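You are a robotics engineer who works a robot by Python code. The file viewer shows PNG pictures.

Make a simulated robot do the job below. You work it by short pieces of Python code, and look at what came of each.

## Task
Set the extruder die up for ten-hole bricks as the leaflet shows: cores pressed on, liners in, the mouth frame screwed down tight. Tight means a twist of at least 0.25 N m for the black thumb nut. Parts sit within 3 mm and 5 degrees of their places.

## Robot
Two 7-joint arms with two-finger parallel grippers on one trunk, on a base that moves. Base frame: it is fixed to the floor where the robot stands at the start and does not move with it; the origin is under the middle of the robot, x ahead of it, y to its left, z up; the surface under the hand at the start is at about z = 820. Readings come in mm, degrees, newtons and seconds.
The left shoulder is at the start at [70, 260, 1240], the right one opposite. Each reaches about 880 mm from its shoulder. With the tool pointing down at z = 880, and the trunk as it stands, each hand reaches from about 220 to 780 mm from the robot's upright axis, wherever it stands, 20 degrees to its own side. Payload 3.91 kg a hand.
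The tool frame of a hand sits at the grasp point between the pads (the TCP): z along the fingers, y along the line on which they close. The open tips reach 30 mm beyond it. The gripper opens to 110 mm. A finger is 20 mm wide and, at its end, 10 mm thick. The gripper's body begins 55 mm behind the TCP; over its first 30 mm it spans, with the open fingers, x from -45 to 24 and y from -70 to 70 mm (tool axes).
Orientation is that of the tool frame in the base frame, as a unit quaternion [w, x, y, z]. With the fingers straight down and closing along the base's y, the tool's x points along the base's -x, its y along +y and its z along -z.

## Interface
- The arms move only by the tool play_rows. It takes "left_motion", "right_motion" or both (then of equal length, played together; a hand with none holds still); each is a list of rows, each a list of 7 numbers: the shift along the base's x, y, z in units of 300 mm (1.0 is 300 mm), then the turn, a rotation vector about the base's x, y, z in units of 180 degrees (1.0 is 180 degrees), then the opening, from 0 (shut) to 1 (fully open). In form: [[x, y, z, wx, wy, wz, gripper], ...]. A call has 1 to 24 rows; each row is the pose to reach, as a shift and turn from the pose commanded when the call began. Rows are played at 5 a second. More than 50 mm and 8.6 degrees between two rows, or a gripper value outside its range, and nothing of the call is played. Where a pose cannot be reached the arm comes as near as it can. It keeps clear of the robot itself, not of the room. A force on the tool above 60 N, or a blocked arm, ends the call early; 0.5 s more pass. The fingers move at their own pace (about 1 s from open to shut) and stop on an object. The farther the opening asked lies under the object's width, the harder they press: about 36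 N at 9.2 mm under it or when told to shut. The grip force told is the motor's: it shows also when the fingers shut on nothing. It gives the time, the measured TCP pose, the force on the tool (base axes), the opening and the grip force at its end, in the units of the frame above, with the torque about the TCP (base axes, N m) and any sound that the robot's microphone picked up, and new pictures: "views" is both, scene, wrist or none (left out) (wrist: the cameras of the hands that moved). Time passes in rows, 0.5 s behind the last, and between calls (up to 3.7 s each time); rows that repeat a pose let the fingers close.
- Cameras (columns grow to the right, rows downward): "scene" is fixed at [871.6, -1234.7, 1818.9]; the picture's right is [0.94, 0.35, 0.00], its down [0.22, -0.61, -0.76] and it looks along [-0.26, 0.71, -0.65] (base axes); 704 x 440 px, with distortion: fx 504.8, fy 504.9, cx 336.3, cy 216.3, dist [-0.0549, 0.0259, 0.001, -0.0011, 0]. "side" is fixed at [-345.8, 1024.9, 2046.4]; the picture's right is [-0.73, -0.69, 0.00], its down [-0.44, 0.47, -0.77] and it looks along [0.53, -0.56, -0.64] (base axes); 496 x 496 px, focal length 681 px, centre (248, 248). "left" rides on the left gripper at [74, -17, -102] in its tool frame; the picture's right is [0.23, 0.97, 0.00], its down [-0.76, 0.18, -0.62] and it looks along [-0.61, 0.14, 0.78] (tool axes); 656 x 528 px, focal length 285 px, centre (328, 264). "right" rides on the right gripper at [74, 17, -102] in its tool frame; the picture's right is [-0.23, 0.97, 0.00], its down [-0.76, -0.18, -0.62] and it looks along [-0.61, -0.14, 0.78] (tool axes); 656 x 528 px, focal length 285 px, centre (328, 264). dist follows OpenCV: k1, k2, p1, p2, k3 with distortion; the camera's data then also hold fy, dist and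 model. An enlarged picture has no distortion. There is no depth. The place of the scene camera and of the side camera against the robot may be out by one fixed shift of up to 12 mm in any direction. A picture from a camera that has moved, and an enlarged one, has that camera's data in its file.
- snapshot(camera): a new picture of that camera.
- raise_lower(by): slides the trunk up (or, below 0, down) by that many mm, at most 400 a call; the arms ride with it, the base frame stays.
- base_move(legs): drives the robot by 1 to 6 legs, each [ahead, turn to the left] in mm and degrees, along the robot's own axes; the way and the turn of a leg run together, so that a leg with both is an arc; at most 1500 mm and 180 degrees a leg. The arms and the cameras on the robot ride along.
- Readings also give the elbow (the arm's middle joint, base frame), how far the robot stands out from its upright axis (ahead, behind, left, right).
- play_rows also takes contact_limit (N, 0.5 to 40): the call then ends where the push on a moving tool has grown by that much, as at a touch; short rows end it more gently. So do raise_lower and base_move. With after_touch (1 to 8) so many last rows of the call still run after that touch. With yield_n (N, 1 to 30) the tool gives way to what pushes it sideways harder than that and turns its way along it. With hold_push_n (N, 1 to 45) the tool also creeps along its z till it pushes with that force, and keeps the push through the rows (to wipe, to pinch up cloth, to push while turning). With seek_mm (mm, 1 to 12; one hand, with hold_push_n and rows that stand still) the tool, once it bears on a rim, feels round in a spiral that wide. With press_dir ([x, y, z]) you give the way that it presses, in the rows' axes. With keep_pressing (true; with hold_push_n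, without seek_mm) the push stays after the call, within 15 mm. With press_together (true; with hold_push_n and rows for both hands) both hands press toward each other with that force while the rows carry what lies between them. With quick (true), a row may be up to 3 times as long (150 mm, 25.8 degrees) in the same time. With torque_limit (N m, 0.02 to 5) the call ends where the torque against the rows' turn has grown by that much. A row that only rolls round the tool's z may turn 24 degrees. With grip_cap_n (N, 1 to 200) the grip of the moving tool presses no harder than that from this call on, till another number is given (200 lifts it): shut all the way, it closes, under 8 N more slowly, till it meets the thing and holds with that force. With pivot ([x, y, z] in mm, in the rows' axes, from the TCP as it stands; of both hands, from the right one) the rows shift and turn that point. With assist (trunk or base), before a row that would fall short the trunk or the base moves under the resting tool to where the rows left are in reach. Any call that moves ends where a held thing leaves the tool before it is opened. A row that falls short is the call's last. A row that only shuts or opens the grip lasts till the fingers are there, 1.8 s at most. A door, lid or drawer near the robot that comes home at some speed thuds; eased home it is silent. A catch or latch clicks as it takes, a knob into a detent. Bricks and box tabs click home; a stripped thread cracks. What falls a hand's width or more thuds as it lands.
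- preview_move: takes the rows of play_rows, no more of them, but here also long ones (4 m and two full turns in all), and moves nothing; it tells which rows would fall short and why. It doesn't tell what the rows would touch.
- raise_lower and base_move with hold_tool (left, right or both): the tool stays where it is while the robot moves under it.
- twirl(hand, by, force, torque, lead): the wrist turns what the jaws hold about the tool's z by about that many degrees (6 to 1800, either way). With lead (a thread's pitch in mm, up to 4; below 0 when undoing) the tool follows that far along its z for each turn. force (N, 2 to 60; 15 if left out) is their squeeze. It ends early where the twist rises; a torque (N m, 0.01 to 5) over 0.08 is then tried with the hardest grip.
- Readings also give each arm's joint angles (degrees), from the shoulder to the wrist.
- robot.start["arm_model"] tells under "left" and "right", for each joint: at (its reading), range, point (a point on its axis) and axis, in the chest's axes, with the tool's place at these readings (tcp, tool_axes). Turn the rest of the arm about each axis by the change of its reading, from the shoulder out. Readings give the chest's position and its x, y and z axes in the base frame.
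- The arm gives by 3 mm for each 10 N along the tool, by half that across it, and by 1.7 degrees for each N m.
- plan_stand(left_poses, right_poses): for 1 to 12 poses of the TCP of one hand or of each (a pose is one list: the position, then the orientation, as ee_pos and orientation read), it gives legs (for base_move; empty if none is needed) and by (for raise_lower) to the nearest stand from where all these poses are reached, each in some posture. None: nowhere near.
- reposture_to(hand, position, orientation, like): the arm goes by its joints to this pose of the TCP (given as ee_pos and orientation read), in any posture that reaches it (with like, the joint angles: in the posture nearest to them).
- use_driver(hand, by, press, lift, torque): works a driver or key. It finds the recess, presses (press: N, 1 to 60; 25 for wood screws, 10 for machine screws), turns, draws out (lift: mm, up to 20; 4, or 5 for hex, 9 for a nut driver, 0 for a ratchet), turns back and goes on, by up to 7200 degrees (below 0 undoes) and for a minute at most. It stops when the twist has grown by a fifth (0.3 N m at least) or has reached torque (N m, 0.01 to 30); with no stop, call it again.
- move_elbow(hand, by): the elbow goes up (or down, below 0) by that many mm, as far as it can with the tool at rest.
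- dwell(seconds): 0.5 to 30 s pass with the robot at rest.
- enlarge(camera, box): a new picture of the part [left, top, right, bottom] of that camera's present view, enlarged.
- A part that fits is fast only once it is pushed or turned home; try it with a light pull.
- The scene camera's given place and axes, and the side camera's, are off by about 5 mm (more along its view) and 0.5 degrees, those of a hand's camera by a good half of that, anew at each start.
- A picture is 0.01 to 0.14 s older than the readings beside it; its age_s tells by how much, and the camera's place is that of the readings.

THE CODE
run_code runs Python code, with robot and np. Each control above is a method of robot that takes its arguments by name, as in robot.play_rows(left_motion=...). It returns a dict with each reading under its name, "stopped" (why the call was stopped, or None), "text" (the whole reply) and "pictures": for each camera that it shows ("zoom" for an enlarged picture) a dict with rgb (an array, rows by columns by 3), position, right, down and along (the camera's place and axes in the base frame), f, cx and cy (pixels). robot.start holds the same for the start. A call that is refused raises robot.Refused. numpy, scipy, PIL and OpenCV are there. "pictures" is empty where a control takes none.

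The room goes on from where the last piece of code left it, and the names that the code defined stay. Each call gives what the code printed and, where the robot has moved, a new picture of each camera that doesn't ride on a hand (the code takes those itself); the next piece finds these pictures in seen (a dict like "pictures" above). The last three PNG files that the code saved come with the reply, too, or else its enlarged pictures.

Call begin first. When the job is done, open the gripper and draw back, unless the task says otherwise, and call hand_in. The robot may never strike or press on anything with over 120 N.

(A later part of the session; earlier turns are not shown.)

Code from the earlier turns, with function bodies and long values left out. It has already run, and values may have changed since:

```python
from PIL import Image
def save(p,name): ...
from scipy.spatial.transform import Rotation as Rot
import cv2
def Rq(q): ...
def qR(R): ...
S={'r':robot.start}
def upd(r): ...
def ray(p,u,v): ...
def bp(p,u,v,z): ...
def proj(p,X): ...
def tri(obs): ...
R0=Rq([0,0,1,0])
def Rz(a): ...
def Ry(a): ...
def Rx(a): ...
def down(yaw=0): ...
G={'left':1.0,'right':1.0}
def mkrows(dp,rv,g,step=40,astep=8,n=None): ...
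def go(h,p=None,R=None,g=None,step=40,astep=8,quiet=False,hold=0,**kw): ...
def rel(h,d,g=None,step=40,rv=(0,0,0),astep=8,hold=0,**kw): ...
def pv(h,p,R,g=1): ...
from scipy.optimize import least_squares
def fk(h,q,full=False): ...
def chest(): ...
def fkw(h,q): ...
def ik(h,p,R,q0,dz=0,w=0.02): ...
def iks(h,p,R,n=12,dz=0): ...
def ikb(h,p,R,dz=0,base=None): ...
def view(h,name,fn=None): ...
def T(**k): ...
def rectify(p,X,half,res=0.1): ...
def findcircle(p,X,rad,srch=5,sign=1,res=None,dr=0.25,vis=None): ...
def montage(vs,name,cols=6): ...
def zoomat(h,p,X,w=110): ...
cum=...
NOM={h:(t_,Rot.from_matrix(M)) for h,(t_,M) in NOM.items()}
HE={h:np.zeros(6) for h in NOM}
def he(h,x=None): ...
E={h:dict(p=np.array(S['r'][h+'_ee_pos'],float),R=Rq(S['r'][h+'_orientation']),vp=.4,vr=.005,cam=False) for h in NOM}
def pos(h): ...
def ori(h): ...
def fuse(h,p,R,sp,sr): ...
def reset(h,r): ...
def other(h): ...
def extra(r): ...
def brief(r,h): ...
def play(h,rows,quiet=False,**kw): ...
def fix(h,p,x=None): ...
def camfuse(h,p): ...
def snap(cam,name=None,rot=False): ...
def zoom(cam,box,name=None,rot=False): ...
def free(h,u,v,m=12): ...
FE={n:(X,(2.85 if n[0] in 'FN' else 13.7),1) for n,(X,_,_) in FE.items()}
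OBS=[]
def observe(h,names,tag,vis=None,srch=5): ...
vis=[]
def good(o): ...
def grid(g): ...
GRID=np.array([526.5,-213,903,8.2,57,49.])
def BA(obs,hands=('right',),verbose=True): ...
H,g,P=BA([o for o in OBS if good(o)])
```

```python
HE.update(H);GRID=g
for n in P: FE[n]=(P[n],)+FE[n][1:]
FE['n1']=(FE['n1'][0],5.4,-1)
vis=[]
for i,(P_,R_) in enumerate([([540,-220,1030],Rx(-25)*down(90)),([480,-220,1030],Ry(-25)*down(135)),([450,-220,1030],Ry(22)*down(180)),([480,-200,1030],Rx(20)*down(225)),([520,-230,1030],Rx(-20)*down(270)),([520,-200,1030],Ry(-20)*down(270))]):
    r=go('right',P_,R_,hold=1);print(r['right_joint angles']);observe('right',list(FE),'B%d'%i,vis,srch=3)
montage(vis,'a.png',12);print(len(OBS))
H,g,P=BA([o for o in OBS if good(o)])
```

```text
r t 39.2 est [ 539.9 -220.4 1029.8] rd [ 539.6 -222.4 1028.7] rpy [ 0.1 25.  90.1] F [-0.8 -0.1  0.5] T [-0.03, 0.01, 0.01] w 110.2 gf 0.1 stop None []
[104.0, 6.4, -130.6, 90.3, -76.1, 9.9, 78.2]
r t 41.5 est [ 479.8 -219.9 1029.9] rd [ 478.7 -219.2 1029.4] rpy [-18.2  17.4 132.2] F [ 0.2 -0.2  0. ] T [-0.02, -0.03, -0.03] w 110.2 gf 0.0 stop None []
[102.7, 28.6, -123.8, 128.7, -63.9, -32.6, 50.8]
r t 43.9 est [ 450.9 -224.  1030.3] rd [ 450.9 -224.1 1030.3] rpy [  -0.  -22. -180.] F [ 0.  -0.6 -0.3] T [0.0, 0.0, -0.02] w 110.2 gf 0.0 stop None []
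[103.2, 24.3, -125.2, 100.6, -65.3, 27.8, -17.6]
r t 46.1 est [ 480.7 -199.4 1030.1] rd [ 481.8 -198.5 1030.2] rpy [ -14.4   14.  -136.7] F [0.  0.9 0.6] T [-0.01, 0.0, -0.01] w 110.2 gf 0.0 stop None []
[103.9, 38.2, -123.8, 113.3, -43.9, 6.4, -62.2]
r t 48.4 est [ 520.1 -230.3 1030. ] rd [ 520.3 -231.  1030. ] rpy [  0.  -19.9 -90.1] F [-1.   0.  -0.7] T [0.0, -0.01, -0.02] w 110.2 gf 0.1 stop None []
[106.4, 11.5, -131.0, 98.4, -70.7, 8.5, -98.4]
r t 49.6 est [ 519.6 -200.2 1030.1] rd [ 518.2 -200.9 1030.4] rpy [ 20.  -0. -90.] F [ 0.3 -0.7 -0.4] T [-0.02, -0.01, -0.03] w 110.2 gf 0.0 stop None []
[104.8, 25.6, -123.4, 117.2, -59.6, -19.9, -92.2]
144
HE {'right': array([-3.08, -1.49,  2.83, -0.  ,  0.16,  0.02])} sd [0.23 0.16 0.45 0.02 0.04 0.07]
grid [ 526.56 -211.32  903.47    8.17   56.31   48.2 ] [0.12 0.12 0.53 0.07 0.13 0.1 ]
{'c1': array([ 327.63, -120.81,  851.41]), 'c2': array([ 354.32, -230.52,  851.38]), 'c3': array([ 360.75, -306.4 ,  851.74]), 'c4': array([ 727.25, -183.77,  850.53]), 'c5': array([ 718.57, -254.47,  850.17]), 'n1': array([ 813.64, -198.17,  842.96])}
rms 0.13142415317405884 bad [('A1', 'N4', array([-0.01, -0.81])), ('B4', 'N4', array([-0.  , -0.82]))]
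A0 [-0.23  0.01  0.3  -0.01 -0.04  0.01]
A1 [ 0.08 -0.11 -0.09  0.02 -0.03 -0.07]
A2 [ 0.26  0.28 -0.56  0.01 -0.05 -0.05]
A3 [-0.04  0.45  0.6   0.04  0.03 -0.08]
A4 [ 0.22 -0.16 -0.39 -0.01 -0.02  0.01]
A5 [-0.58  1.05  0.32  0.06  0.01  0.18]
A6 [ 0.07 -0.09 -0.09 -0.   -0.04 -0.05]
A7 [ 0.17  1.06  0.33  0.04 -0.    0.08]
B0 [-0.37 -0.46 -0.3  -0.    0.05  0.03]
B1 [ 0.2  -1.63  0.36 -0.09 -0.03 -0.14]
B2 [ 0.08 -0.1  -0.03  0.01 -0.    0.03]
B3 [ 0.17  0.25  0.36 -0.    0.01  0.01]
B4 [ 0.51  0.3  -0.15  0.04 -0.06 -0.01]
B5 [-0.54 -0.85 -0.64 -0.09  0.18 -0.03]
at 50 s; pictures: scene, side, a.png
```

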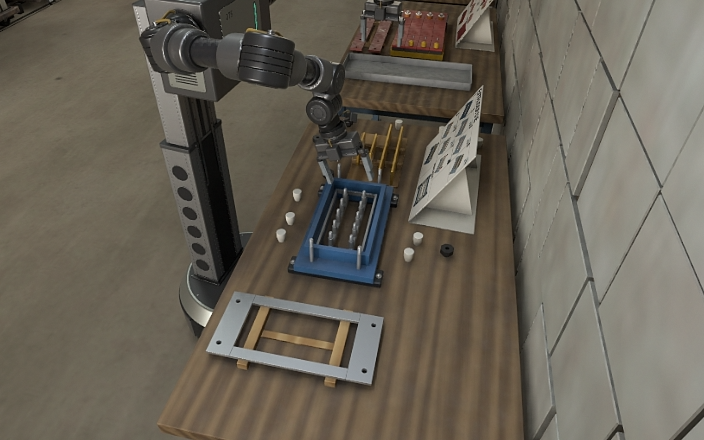

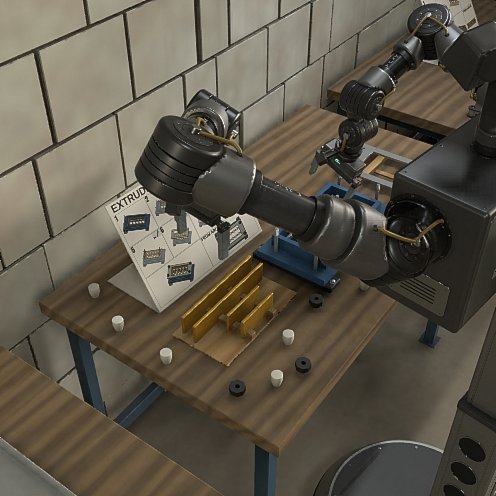

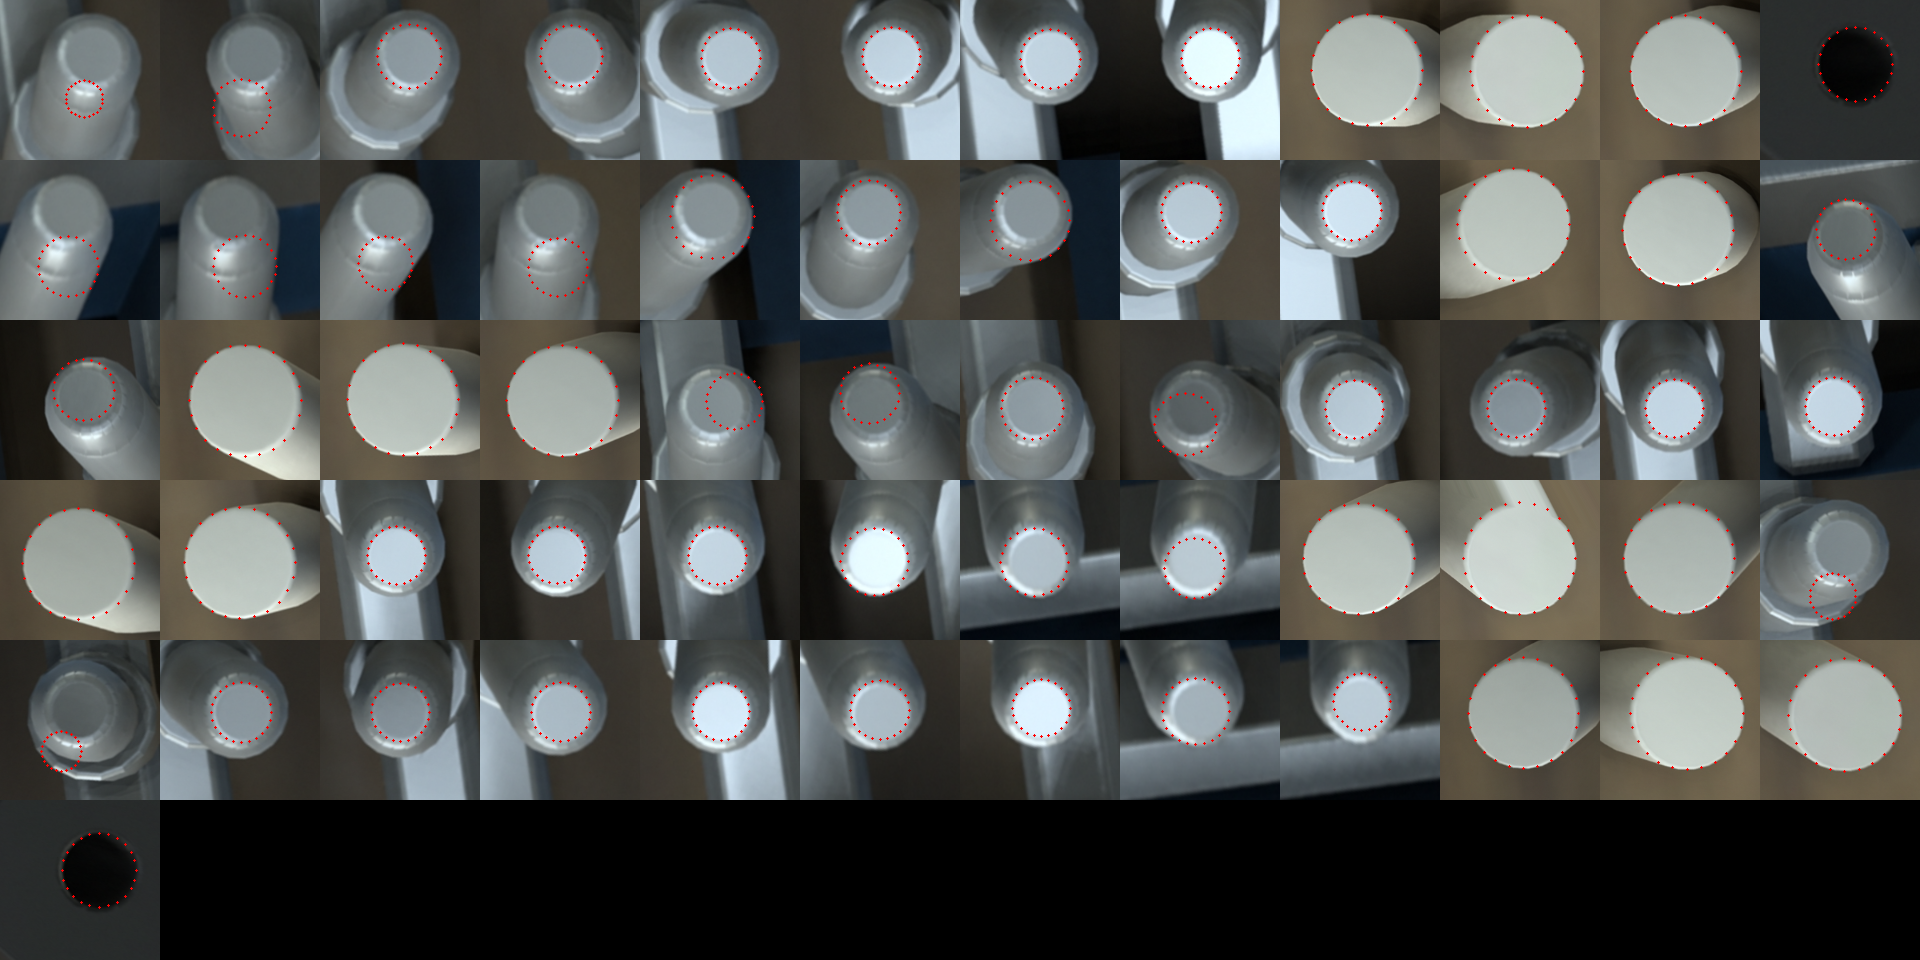

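```python
import inspect
def BA(obs,hands=('right',),verbose=True,sp=.7,sr=.07):
    names=sorted({o['n'] for o in obs if o['n'][0] not in 'FN'});tags=sorted({o['tag'] for o in obs})
    nh=len(hands)
    x0=np.r_[np.concatenate([HE[h] for h in hands]),GRID,np.concatenate([FE[n][0] for n in names]),np.zeros(6*len(tags))]
    def unpack(x):
        H={h:x[6*i:6*i+6] for i,h in enumerate(hands)};k=6*nh;g=x[k:k+6];k+=6
        P=grid(g);P.update({n:x[k+3*i:k+3*i+3] for i,n in enumerate(names)});k+=3*len(names)
        return H,g,P,{t_:x[k+6*i:k+6*i+6] for i,t_ in enumerate(tags)}
    def f(x,raw=False):
        H,g,P,D=unpack(x);res=[];C={}
        for o in obs:
            if o['tag'] not in C:
                t_,Rc=he(o['h'],H.get(o['h']));d=D[o['tag']];Rt=Rot.from_rotvec(np.radians(d[3:]))*o['R']
                C[o['tag']]=(o['tcp']+d[:3]+Rt.apply(t_),(Rt*Rc).as_matrix())
            c,M=C[o['tag']];v=M.T@(P[o['n']]-c);res.append((v[:2]/v[2]-o['xy'])*v[2])
        if raw: return np.array(res)
        r=np.concatenate(res)/0.12; r=np.sign(r)*np.sqrt(4*np.log1p(r*r/4))
        return np.r_[r,np.concatenate([np.r_[d[:3]/sp,d[3:]/sr] for d in D.values()]),np.concatenate([np.r_[v[:3]/3,v[3:]/.4] for v in H.values()]),(x-x0)[6*nh:6*nh+6+3*len(names)]/30]
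    s=least_squares(f,x0,max_nfev=60);H,g,P,D=unpack(s.x);res=f(s.x,True)
    sd=np.sqrt(np.diag(np.linalg.inv(s.jac.T@s.jac)))
    if verbose:
        print('HE',H,'sd',sd[:6*nh]);print('grid',g,sd[6*nh:6*nh+6]);print({n:P[n] for n in names});print('rms',np.sqrt((res**2).mean()),'bad',[(o['tag'],o['n'],r) for o,r in zip(obs,res) if np.abs(r).max()>.5])
        if verbose>1:
            for t_ in tags: print(t_,D[t_])
    return H,g,P
HE.update(H);GRID=g
for n in P: FE[n]=(P[n],)+FE[n][1:]
H,g,P=BA([o for o in OBS if good(o)],verbose=2)
HE.update(H);GRID=g
for n in P: FE[n]=(P[n],)+FE[n][1:]
def D2W(a,b,z):
    c,s=np.cos(np.radians(GRID[3])),np.sin(np.radians(GRID[3]));return np.array([GRID[0]+c*a-s*b,GRID[1]+s*a+c*b,z])
def W2D(X):
    c,s=np.cos(np.radians(GRID[3])),np.sin(np.radians(GRID[3]));x,y=X[0]-GRID[0],X[1]-GRID[1];return np.array([c*x+s*y,-s*x+c*y,X[2]])
go('right',D2W(0,10,1020),down(270+8),hold=3)
Z={}
snap('right','a.png');Z['a']=zoom('right',[170,0,490,258],'b.png')
go('right',D2W(0,-10,1020),down(90+8),hold=3)
Z['b']=zoom('right',[170,0,490,258],'c.png')
```

```text
HE {'right': array([-2.91, -1.5 ,  2.87,  0.01,  0.12, -0.05])} sd [0.33 0.25 0.81 0.03 0.05 0.1 ]
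grid [ 526.58 -211.34  903.5     8.24   56.28   48.18] [0.22 0.22 0.95 0.1  0.2  0.17]
{'c1': array([ 327.67, -121.11,  851.66]), 'c2': array([ 354.5 , -230.71,  851.72]), 'c3': array([ 360.9 , -306.61,  851.89]), 'c4': array([ 726.96, -183.53,  850.88]), 'c5': array([ 718.35, -254.16,  850.55]), 'n1': array([ 813.24, -197.81,  843.3 ])}
rms 0.12431383582744265 bad [('A1', 'N4', array([ 0.02, -0.93])), ('B4', 'N4', array([ 0.  , -0.95]))]
A0 [-0.39  0.    0.19 -0.02 -0.05  0.  ]
A1 [ 0.08 -0.18 -0.02  0.03 -0.02 -0.08]
A2 [ 0.33  0.24 -0.63  0.01 -0.05 -0.07]
A3 [-0.01  0.5   0.68  0.02  0.02 -0.1 ]
A4 [ 0.15 -0.24 -0.74 -0.01 -0.01  0.02]
A5 [-0.7   1.15  0.45  0.06 -0.01  0.24]
A6 [-0.04 -0.1  -0.12  0.   -0.05 -0.05]
A7 [0.21 1.33 0.25 0.   0.02 0.1 ]
B0 [-0.23 -0.56 -0.31  0.02  0.06  0.04]
B1 [ 0.3  -1.73  0.52 -0.05 -0.03 -0.16]
B2 [ 0.17 -0.25  0.02  0.01  0.    0.04]
B3 [ 0.12  0.33  0.43 -0.03  0.02  0.  ]
B4 [ 0.5   0.3  -0.05  0.04 -0.09 -0.01]
B5 [-0.49 -0.79 -0.68 -0.09  0.19 -0.01]
r t 50.9 est [ 525.3 -201.6 1020. ] rd [ 525.8 -202.3 1020. ] rpy [  0.   0. -82.] F [0.1 0.  0. ] T [-0.02, -0.02, -0.01] w 110.2 gf 0.0 stop None []
r t 56.7 est [ 528.1 -221.5 1020.1] rd [ 528.4 -222.2 1020.6] rpy [-0. -0. 98.] F [-1.2  0.1 -0.5] T [0.03, -0.01, 0.03] w 110.2 gf 0.1 stop None []
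at 57 s; pictures: scene, side, a.png, b.png, c.png
```

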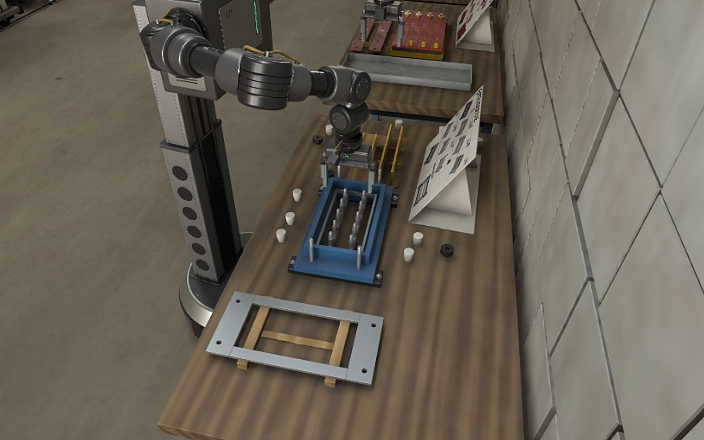

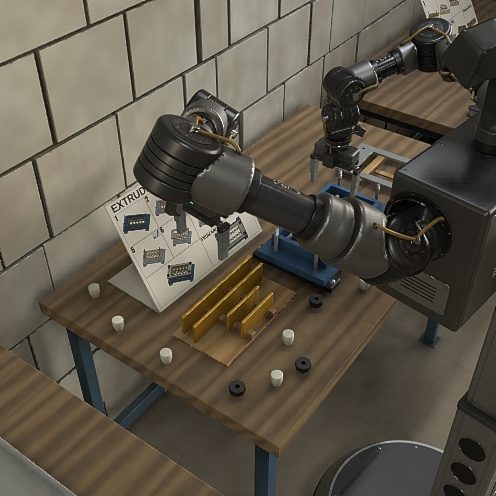

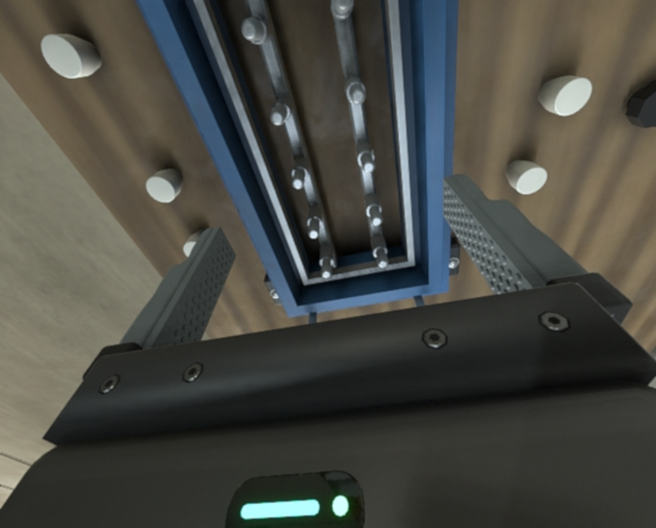

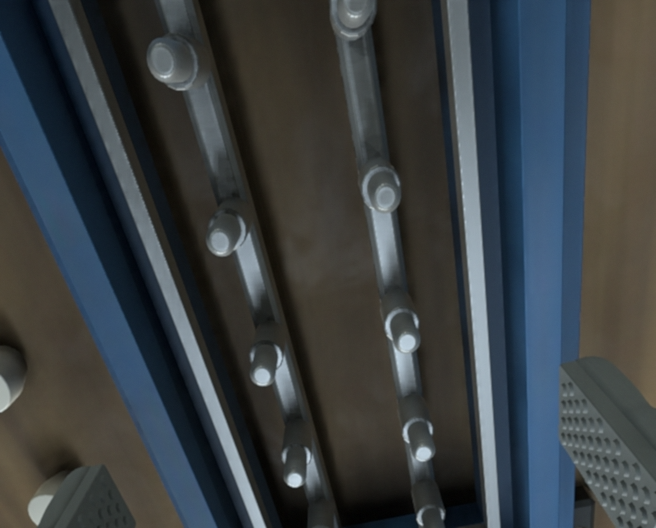

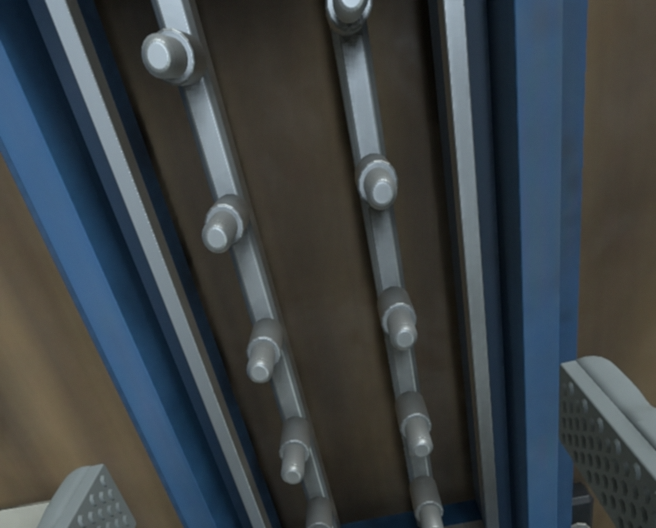

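```python
go('right',D2W(0,-90,1020),down(90+8),hold=3)
p=snap('right');Z['c']=zoom('right',[150,0,510,290],'a.png')
go('right',D2W(0,-150,1020),down(180+8),hold=3)
Z['d']=zoom('right',[150,0,510,290],'b.png')
go('right',D2W(0,-130,1020),down(270+8),hold=3)
Z['e']=zoom('right',[150,0,510,290],'c.png')
```

```text
r t 58.0 est [ 539.2 -300.4 1019.6] rd [ 538.2 -300.3 1018. ] rpy [-0. -0. 98.] F [ 0.1 -0.4  0.4] T [0.02, 0.01, -0.01] w 110.2 gf 0.0 stop None []
r t 61.0 est [ 548.4 -359.6 1020.4] rd [ 549.6 -359.1 1021.8] rpy [  -0.   -0. -172.] F [ 0.2  0.  -0.6] T [-0.01, -0.01, 0.03] w 110.2 gf 0.1 stop None []
r t 64.1 est [ 545.  -340.1 1019.9] rd [ 544.4 -340.3 1019.4] rpy [  0.   0. -82.] F [ 0.9 -0.4  0.6] T [0.02, -0.01, 0.0] w 110.2 gf 0.0 stop None []
at 64 s; pictures: scene, side, a.png, b.png, c.png
```

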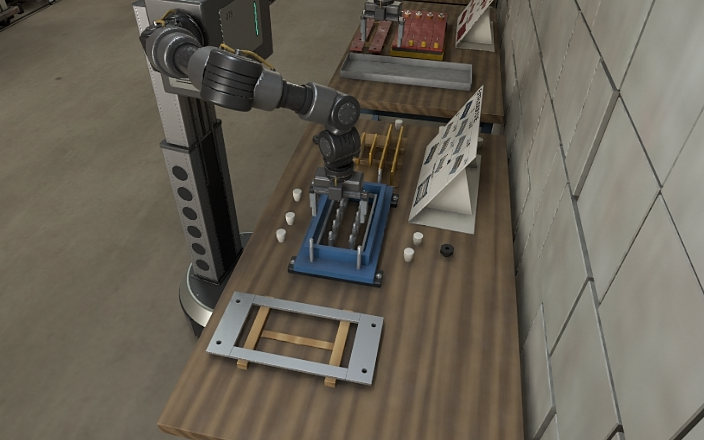

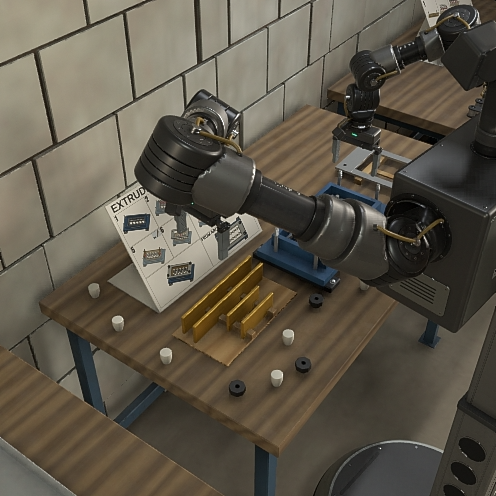

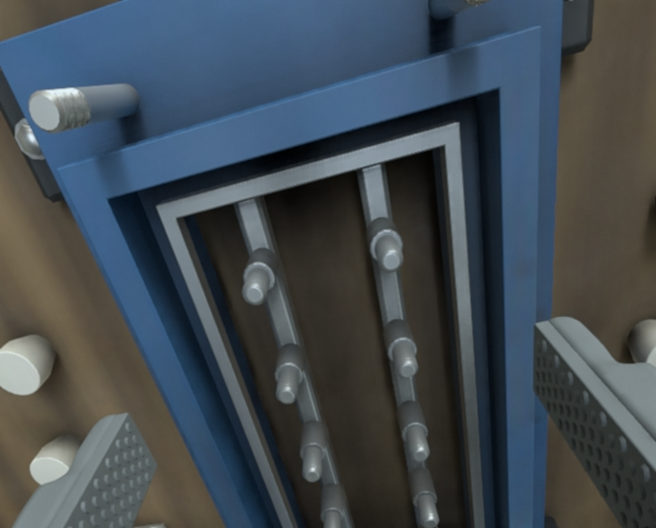

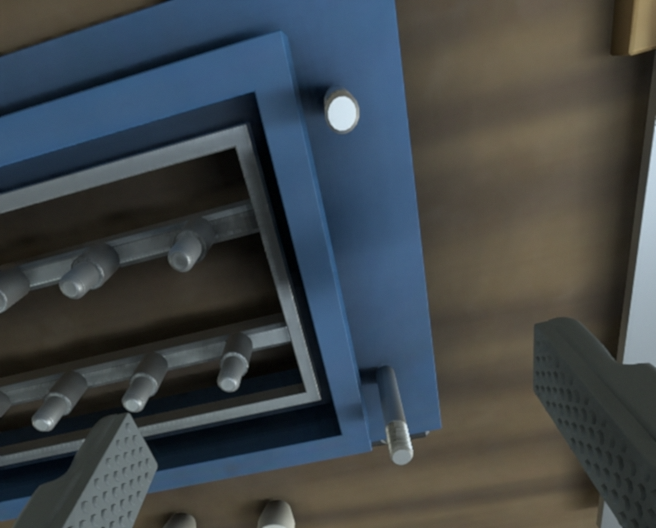

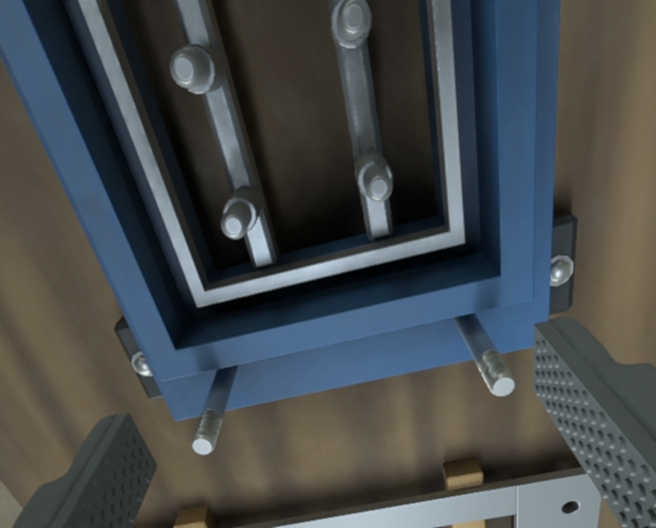

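```python
def TZ(name,**k):
    X,e=tri([(Z[n],*uv) for n,uv in k.items()]);print(name,W2D(X).round(1),e);return X
TZ('stud far',c=(45,110),d=(342,112),e=(504,385))
TZ('stud near',d=(402,456),e=(203,446))
TZ('wall in far',c=(108,199),d=(255,92),e=(500,275))
TZ('wall in near',c=(500,89),d=(341,435),e=(176,349))
TZ('wall out far',c=(59,168),d=(284,31),e=(532,301))
TZ('wall out near',c=(541,26),d=(371,450),e=(160,379))
TZ('rim out far',c=(157,206),d=(246,124),e=(466,244))
TZ('rim out near',c=(459,122),d=(321,401),e=(196,307))
TZ('rim in far',c=(175,218),d=(236,148),e=(449,231))
TZ('rim in near',c=(444,146),d=(306,392),e=(204,290))
TZ('base near',d=(441,429),e=(176,421))
TZ('N4',c=(389,257),d=(228,385),e=(232,227))
TZ('F4',c=(253,295),d=(180,261),e=(379,187))
```

```text
stud far [  61.5 -168.8  938.9] [1.5, 0.8, 0.8]
stud near [ -62.5 -167.9  939.1] [0.3, 0.3]
wall in far [  71.3 -141.3  898.1] [1.3, 0.5, 0.9]
wall in near [ -73.2 -140.7  896.8] [1.0, 0.9, 0.1]
wall out far [  84.1 -155.1  898.4] [0.8, 0.2, 0.6]
wall out near [ -87.3 -154.   894.8] [1.2, 1.0, 0.4]
rim out far [  62.4 -132.3  875.3] [0.8, 0.5, 0.4]
rim out near [ -64.1 -131.9  873.7] [1.3, 0.6, 0.7]
rim in far [  56.1 -125.9  875. ] [1.6, 0.6, 1.1]
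rim in near [ -57.7 -125.3  872.8] [1.1, 0.6, 0.7]
base near [-104.  -193.6  864. ] [0.1, 0.1]
N4 [-28.6 -97.2 905.2] [2.0, 1.1, 1.1]
F4 [ 27.6 -96.7 906.1] [1.3, 0.4, 0.9]
at 64 s; pictures: none, as the robot has not moved
```

```python
def play(h,rows,quiet=False,**kw):
    r=upd(robot.play_rows(**{h+'_motion':[[float(x) for x in row] for row in rows]},**kw))
    G[h]=float(rows[-1][6]);e=E[h];row=np.array(rows[-1],float)
    special=r['stopped'] or any(k in kw for k in ['hold_push_n','yield_n','pivot','assist']) or 'out of reach' in r['text']
    if special: reset(h,r)
    else:
        d=row[:3]*300;w=row[3:6]*180
        e['p']=e['p']+d;e['R']=Rot.from_rotvec(np.radians(w))*e['R']
        mv=np.linalg.norm(d)+np.linalg.norm(w)
        if mv>0.5:
            e['vp']+=0.01+min(.7,(0.004*np.linalg.norm(d))**2+(0.008*np.linalg.norm(w))**2);e['vr']+=1e-4+min(.008,(0.0005*mv)**2);e['cam']=False
            fuse(h,np.array(r[h+'_ee_pos']),Rq(r[h+'_orientation']),.65,.08)
    if not quiet or r['stopped'] or extra(r): brief(r,h)
    return r
def seecircle(h,X,rad,sg=1,srch=5,vis=None,dr=.04):
    p=snap(h);d=np.linalg.norm(X-p['position'])
    z=zoomat(h,p,X,w=int(np.clip(2*(rad+srch+6)*285/d*1.6,100,400)))
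    return findcircle(z,X,rad,srch,sg,dr=dr,vis=vis)
YD=GRID[3]
h='right';X=FE['c2'][0]
go(h,[X[0],X[1],1010],down(270+YD),g=55/110)
go(h,[X[0],X[1],X[2]+60],down(270+YD),hold=2)
vis=[];Y=seecircle(h,X,13.8,vis=vis);print(Y,X)
p=snap(h,'a.png');z=zoomat(h,p,X,140);save(z,'b.png');montage(vis,'c.png',1)
for zz in [851.5,840,830,820]:
    print(zz,proj(z,[[Y[0][0]+r_*np.cos(np.radians(YD)),Y[0][1]+r_*np.sin(np.radians(YD)),zz] for r_ in (-14,-9,0,9,14)]).round(0).tolist())
```

```text
r t 65.8 est [ 355.2 -231.2 1009. ] rd [ 355.6 -231.5 1008.5] rpy [  0.   -0.1 -81.9] F [-0.7  0.   0.5] T [0.04, 0.0, -0.02] w 55.0 gf 0.1 stop None []
r t 66.9 est [ 354.  -230.9  911. ] rd [ 353.6 -231.1  910.3] rpy [ -0.1  -0.1 -81.6] F [-0.6 -0.1  0.4] T [-0.01, -0.02, -0.02] w 55.0 gf 0.0 stop None []
(array([ 355.78, -231.54,  851.72]), np.float64(13.467729175589978), np.float64(2.6055051866670627)) [ 354.5  -230.71  851.72]
851.5 [[236.0, 293.0], [274.0, 285.0], [342.0, 270.0], [412.0, 255.0], [451.0, 247.0]]
840 [[240.0, 255.0], [276.0, 247.0], [341.0, 233.0], [407.0, 218.0], [444.0, 210.0]]
830 [[244.0, 225.0], [278.0, 217.0], [340.0, 203.0], [404.0, 189.0], [439.0, 182.0]]
820 [[247.0, 197.0], [280.0, 190.0], [340.0, 176.0], [400.0, 163.0], [434.0, 155.0]]
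at 67 s; pictures: scene, side, a.png, b.png, c.png
```

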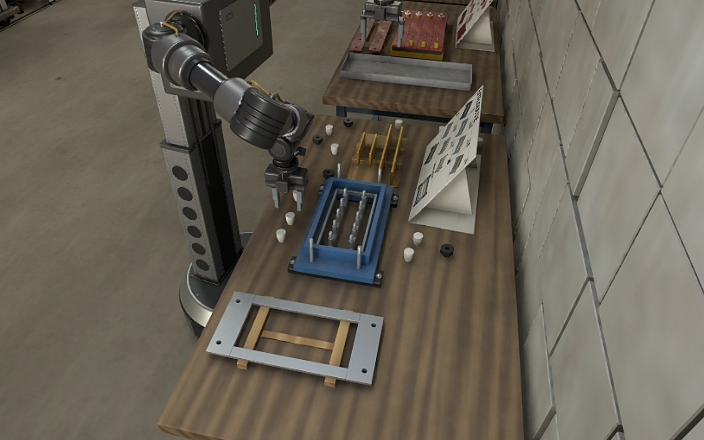

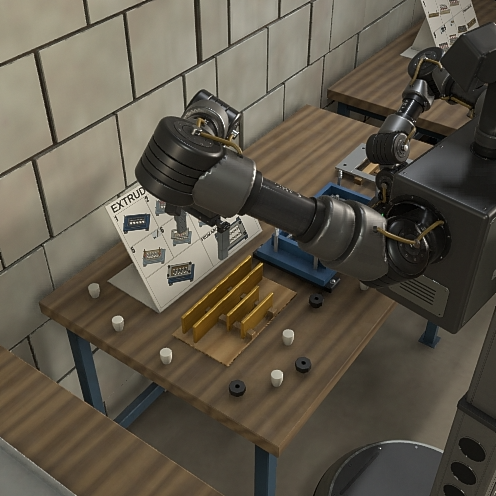

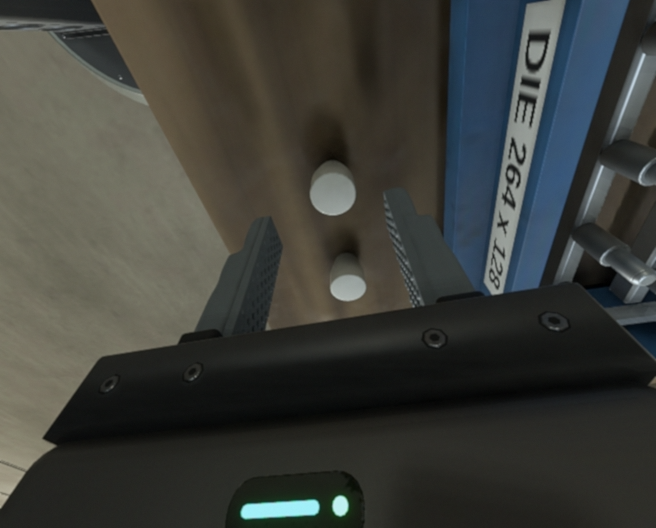

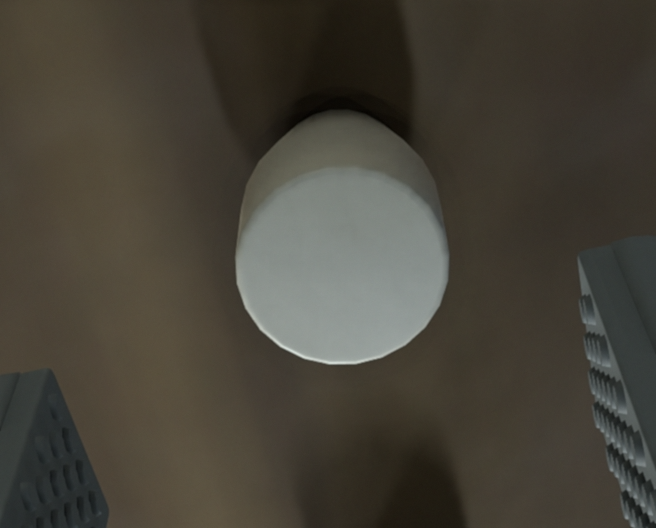

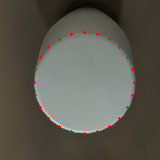

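```python
Yc=Y[0]
go(h,[Yc[0],Yc[1],863.5],down(270+YD),g=45/110,step=15,hold=1)
r=rel(h,[0,0,0],g=0,hold=2)
p=snap(h,'a.png')
go(h,[Yc[0],Yc[1],1000],step=25,hold=1)
p=snap(h);Xh=pos(h)-[0,0,12];z=zoomat(h,p,Xh-[0,0,10],200);save(z,'b.png')
vis=[];Yh=findcircle(z,Xh,13.5,3,1,dr=.04,vis=vis);print(Yh,ori(h).inv().apply(Yh[0]-pos(h)));montage(vis,'c.png',1)
```

```text
r t 68.4 est [ 355.8 -232.   863.9] rd [ 355.9 -232.9  864.7] rpy [  0.1  -0.  -81.8] F [-0.3  0.2  0. ] T [-0.02, -0.01, 0.0] w 44.9 gf 0.1 stop None []
r t 69.7 est [ 355.8 -232.   863.9] rd [ 356.2 -232.9  864.4] rpy [  0.1  -0.  -81.8] F [ 0.1 -0.8  0.4] T [0.0, 0.01, 0.02] w 0.1 gf 27.5 stop None []
r t 71.6 est [ 356.5 -231.6  999.9] rd [ 357.3 -231.7  999.8] rpy [  0.1   0.  -81.9] F [-0.1  0.3  0.1] T [0.01, -0.02, 0.03] w 0.1 gf 27.5 stop None []
(array([ 358.96, -233.75,  987.86]), np.float64(13.708059671315159), np.float64(0.16379253248704378)) [-2.49  1.98 12.  ]
at 72 s; pictures: scene, side, a.png, b.png, c.png
```

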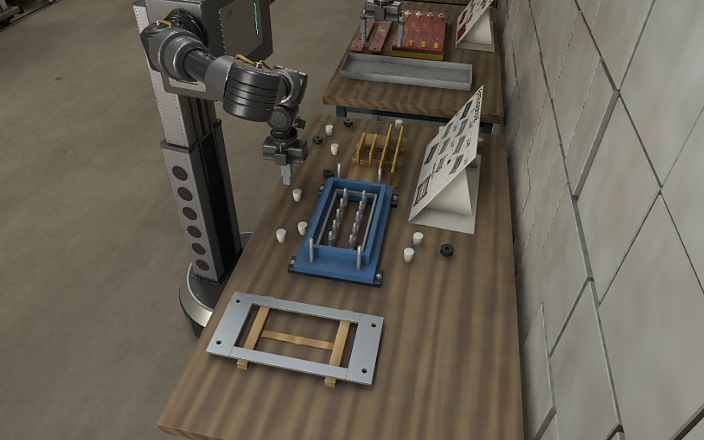

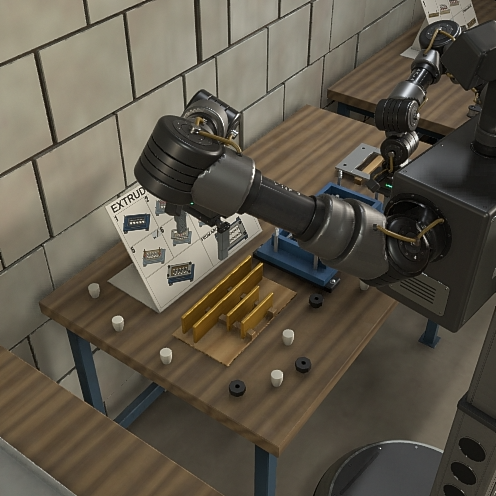

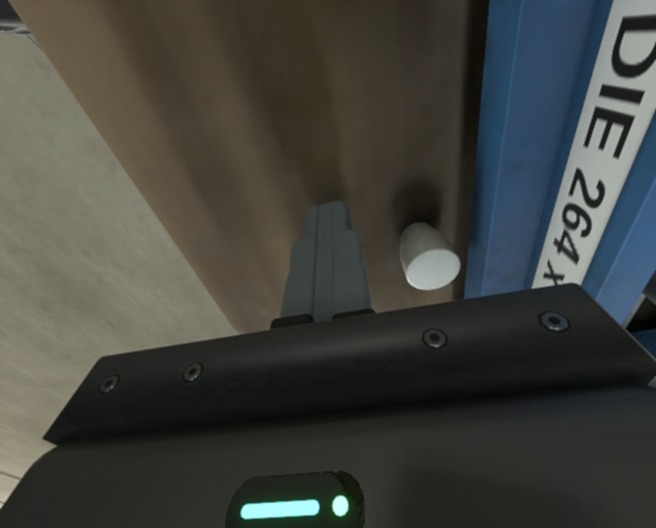

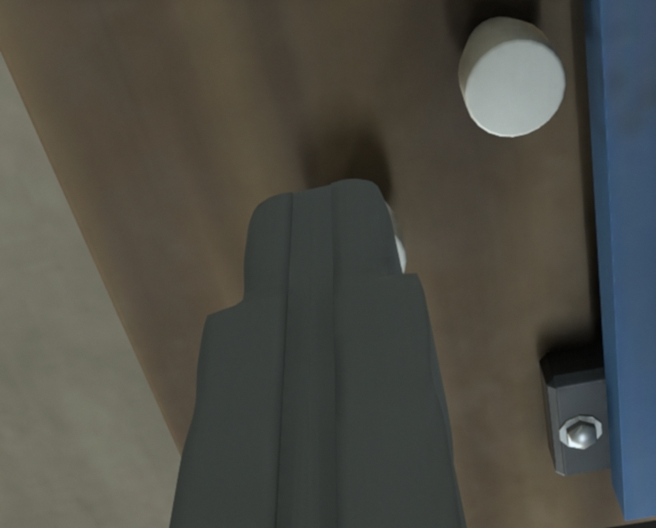

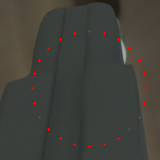

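```python
p=snap(h)
def tool2px(p,T_): return proj(p,p['tcp']+p['R'].apply(np.array(T_,float)))
z=zoom(h,[250,170,400,330])
im=z['rgb'].copy()
for zz in [-10,0,10,20,30]:
    for yy in [-10,0,10]:
        u,v=tool2px(z,[10,yy,zz]);cv2.circle(im,(int(u),int(v)),3,(255,0,0),-1)
    cv2.putText(im,str(zz),(int(u)+10,int(v)),0,.5,(255,255,0))
Image.fromarray(im).save('a.png')
zoom('scene',[250,130,330,260],'b.png')
go(h,[380,-250,1000],g=1,hold=1)
p=snap(h,'c.png')
```

```text
r t 72.4 est [ 379.8 -250.  1000. ] rd [ 379.4 -250.  1000. ] rpy [  0.1   0.  -81.9] F [1.1 0.  0.4] T [0.04, 0.0, -0.01] w 81.6 gf 1.1 stop None []
at 72 s; pictures: scene, side, a.png, b.png, c.png
```

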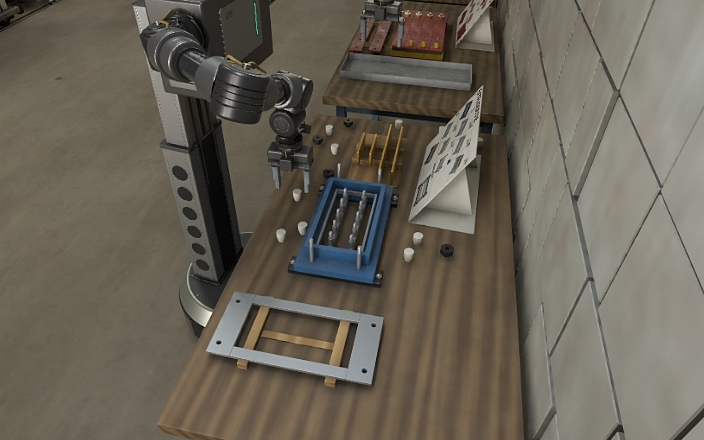

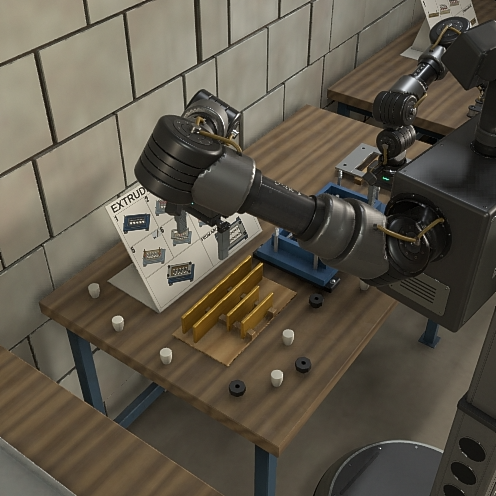

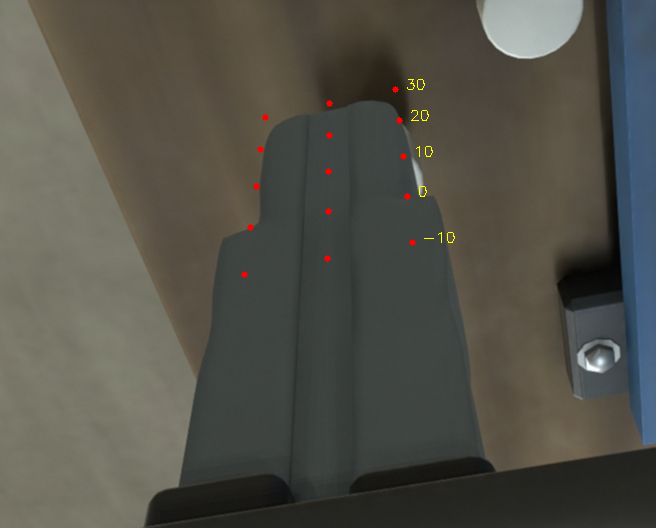

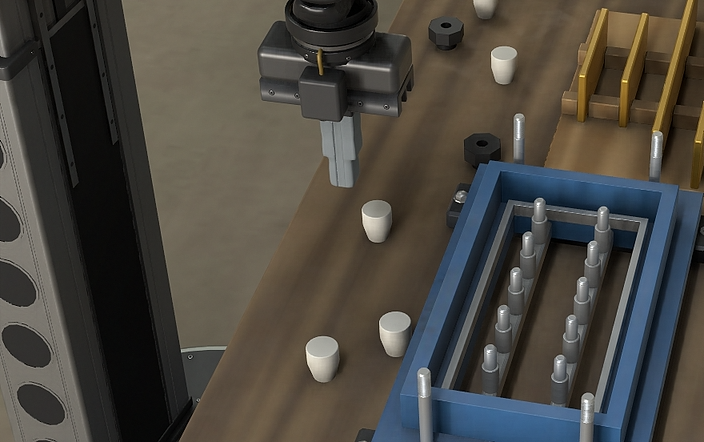

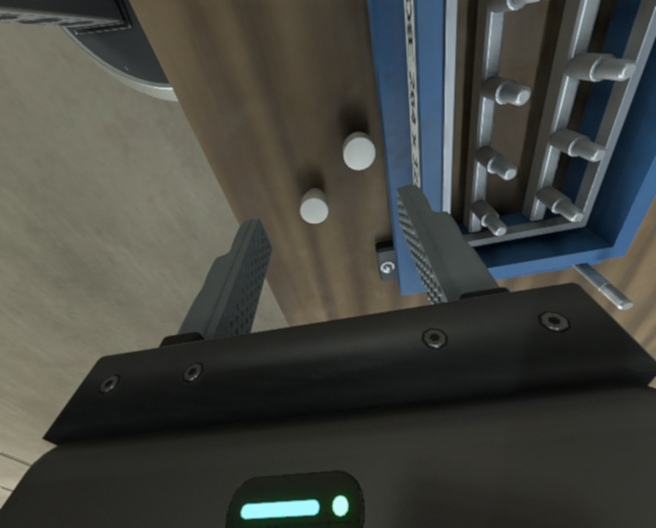

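```python
p=snap(h);X2=bp(p,359,154,851.5);vis=[];Y2=seecircle(h,X2,13.7,vis=vis);print(Y2,W2D(Y2[0]));FE['c2']=(Y2[0],13.7,1)
X=FE['c3'][0]
go(h,[X[0],X[1],X[2]+60],down(270+YD),g=45/110,hold=2)
Y=seecircle(h,X,13.5,vis=vis);print(Y,X);Yc=Y[0]
go(h,[Yc[0],Yc[1],875],down(270+YD),step=15,hold=1)
go(h,[Yc[0],Yc[1],856],down(270+YD),step=10,hold=1,contact_limit=5)
ims=[]
for w in [40,33]:
    r=rel(h,[0,0,0],g=w/110,hold=1,grip_cap_n=10)
    ims.append(zoom(h,[230,130,430,330])['rgb'])
Image.fromarray(np.hstack(ims)).save('a.png')
```

```text
(array([ 405.25, -257.04,  851.5 ]), np.float64(13.355937386086978), np.float64(2.7527748777888394)) [-126.63  -27.84  851.5 ]
r t 73.8 est [ 361.4 -306.2  911.9] rd [ 362.  -305.6  911.8] rpy [ -0.1   0.1 -81.8] F [ 0.3  0.  -0.2] T [-0.05, 0.04, 0.0] w 45.2 gf 0.0 stop None []
(array([ 360.31, -307.03,  851.89]), np.float64(13.385566157730576), np.float64(2.625796003923176)) [ 360.9  -306.61  851.89]
r t 74.8 est [ 360.3 -307.   875.2] rd [ 360.2 -306.9  875.8] rpy [ -0.    0.  -81.8] F [ 0.3 -0.2  0.1] T [-0.01, 0.01, -0.04] w 45.2 gf 0.1 stop None []
r t 76.2 est [ 360.  -306.8  856.1] rd [ 359.2 -305.9  856.6] rpy [ -0.    0.  -81.8] F [ 0.3 -0.1  0.3] T [-0.03, -0.02, -0.01] w 45.2 gf 0.0 stop None []
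r t 77.7 est [ 360.  -306.8  856.1] rd [ 359.8 -307.4  855.3] rpy [ -0.    0.  -81.8] F [-0.1  0.7  0.2] T [0.0, 0.02, 0.02] w 40.4 gf 0.1 stop None []
r t 78.5 est [ 359.9 -306.6  856.1] rd [ 359.8 -307.4  855.1] rpy [ -0.    0.  -81.8] F [ 0.1  0.3 -0.4] T [0.02, 0.01, 0.0] w 34.3 gf 0.0 stop None []
at 79 s; pictures: scene, side, a.png
```

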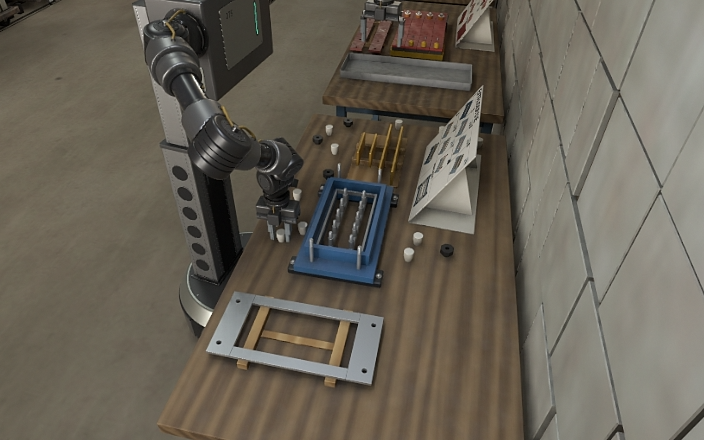

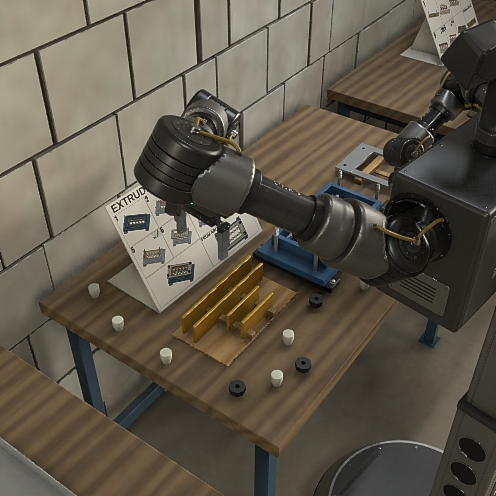

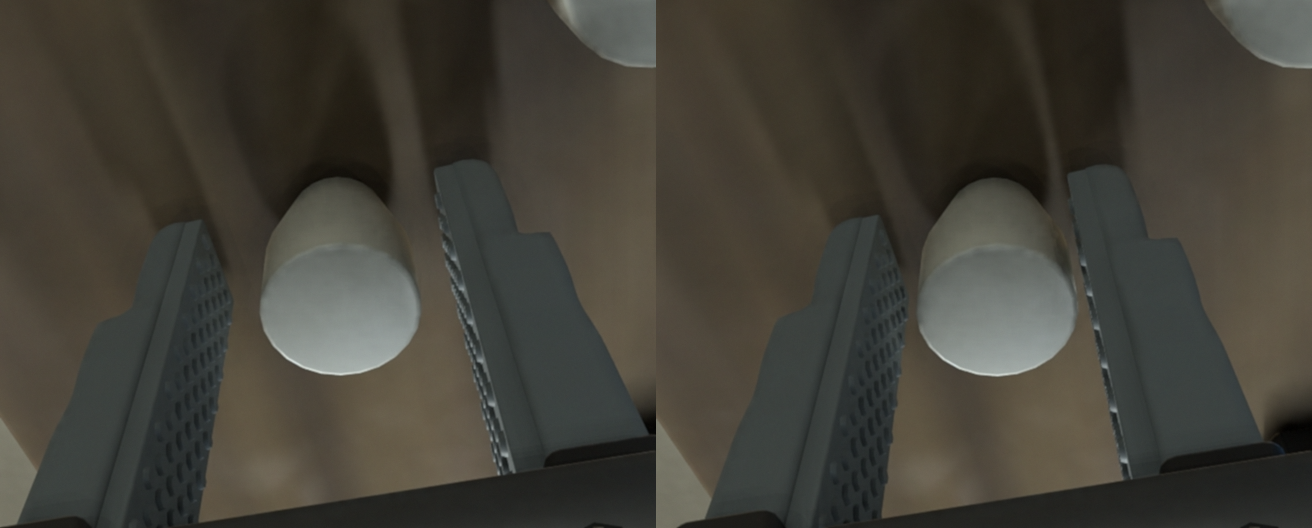

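```python
ims=[]
for w in [28,22]:
    r=rel(h,[0,0,0],g=w/110,hold=3,grip_cap_n=10)
    ims.append(zoom(h,[230,130,430,330])['rgb'])
Image.fromarray(np.hstack(ims)).save('a.png')
```

```text
r t 79.7 est [ 359.9 -306.6  856.1] rd [ 359.4 -307.3  856.8] rpy [ -0.    0.  -81.8] F [ 0.4 -0.2 -0.2] T [-0.02, 0.0, -0.04] w 28.0 gf 0.4 stop None []
r t 81.1 est [ 359.9 -306.6  856.1] rd [ 358.9 -305.4  855.5] rpy [ -0.    0.  -81.8] F [-0.2 -0.4 -0.1] T [-0.04, -0.01, 0.02] w 26.0 gf 10.5 stop None []
at 81 s; pictures: scene, side, a.png
```

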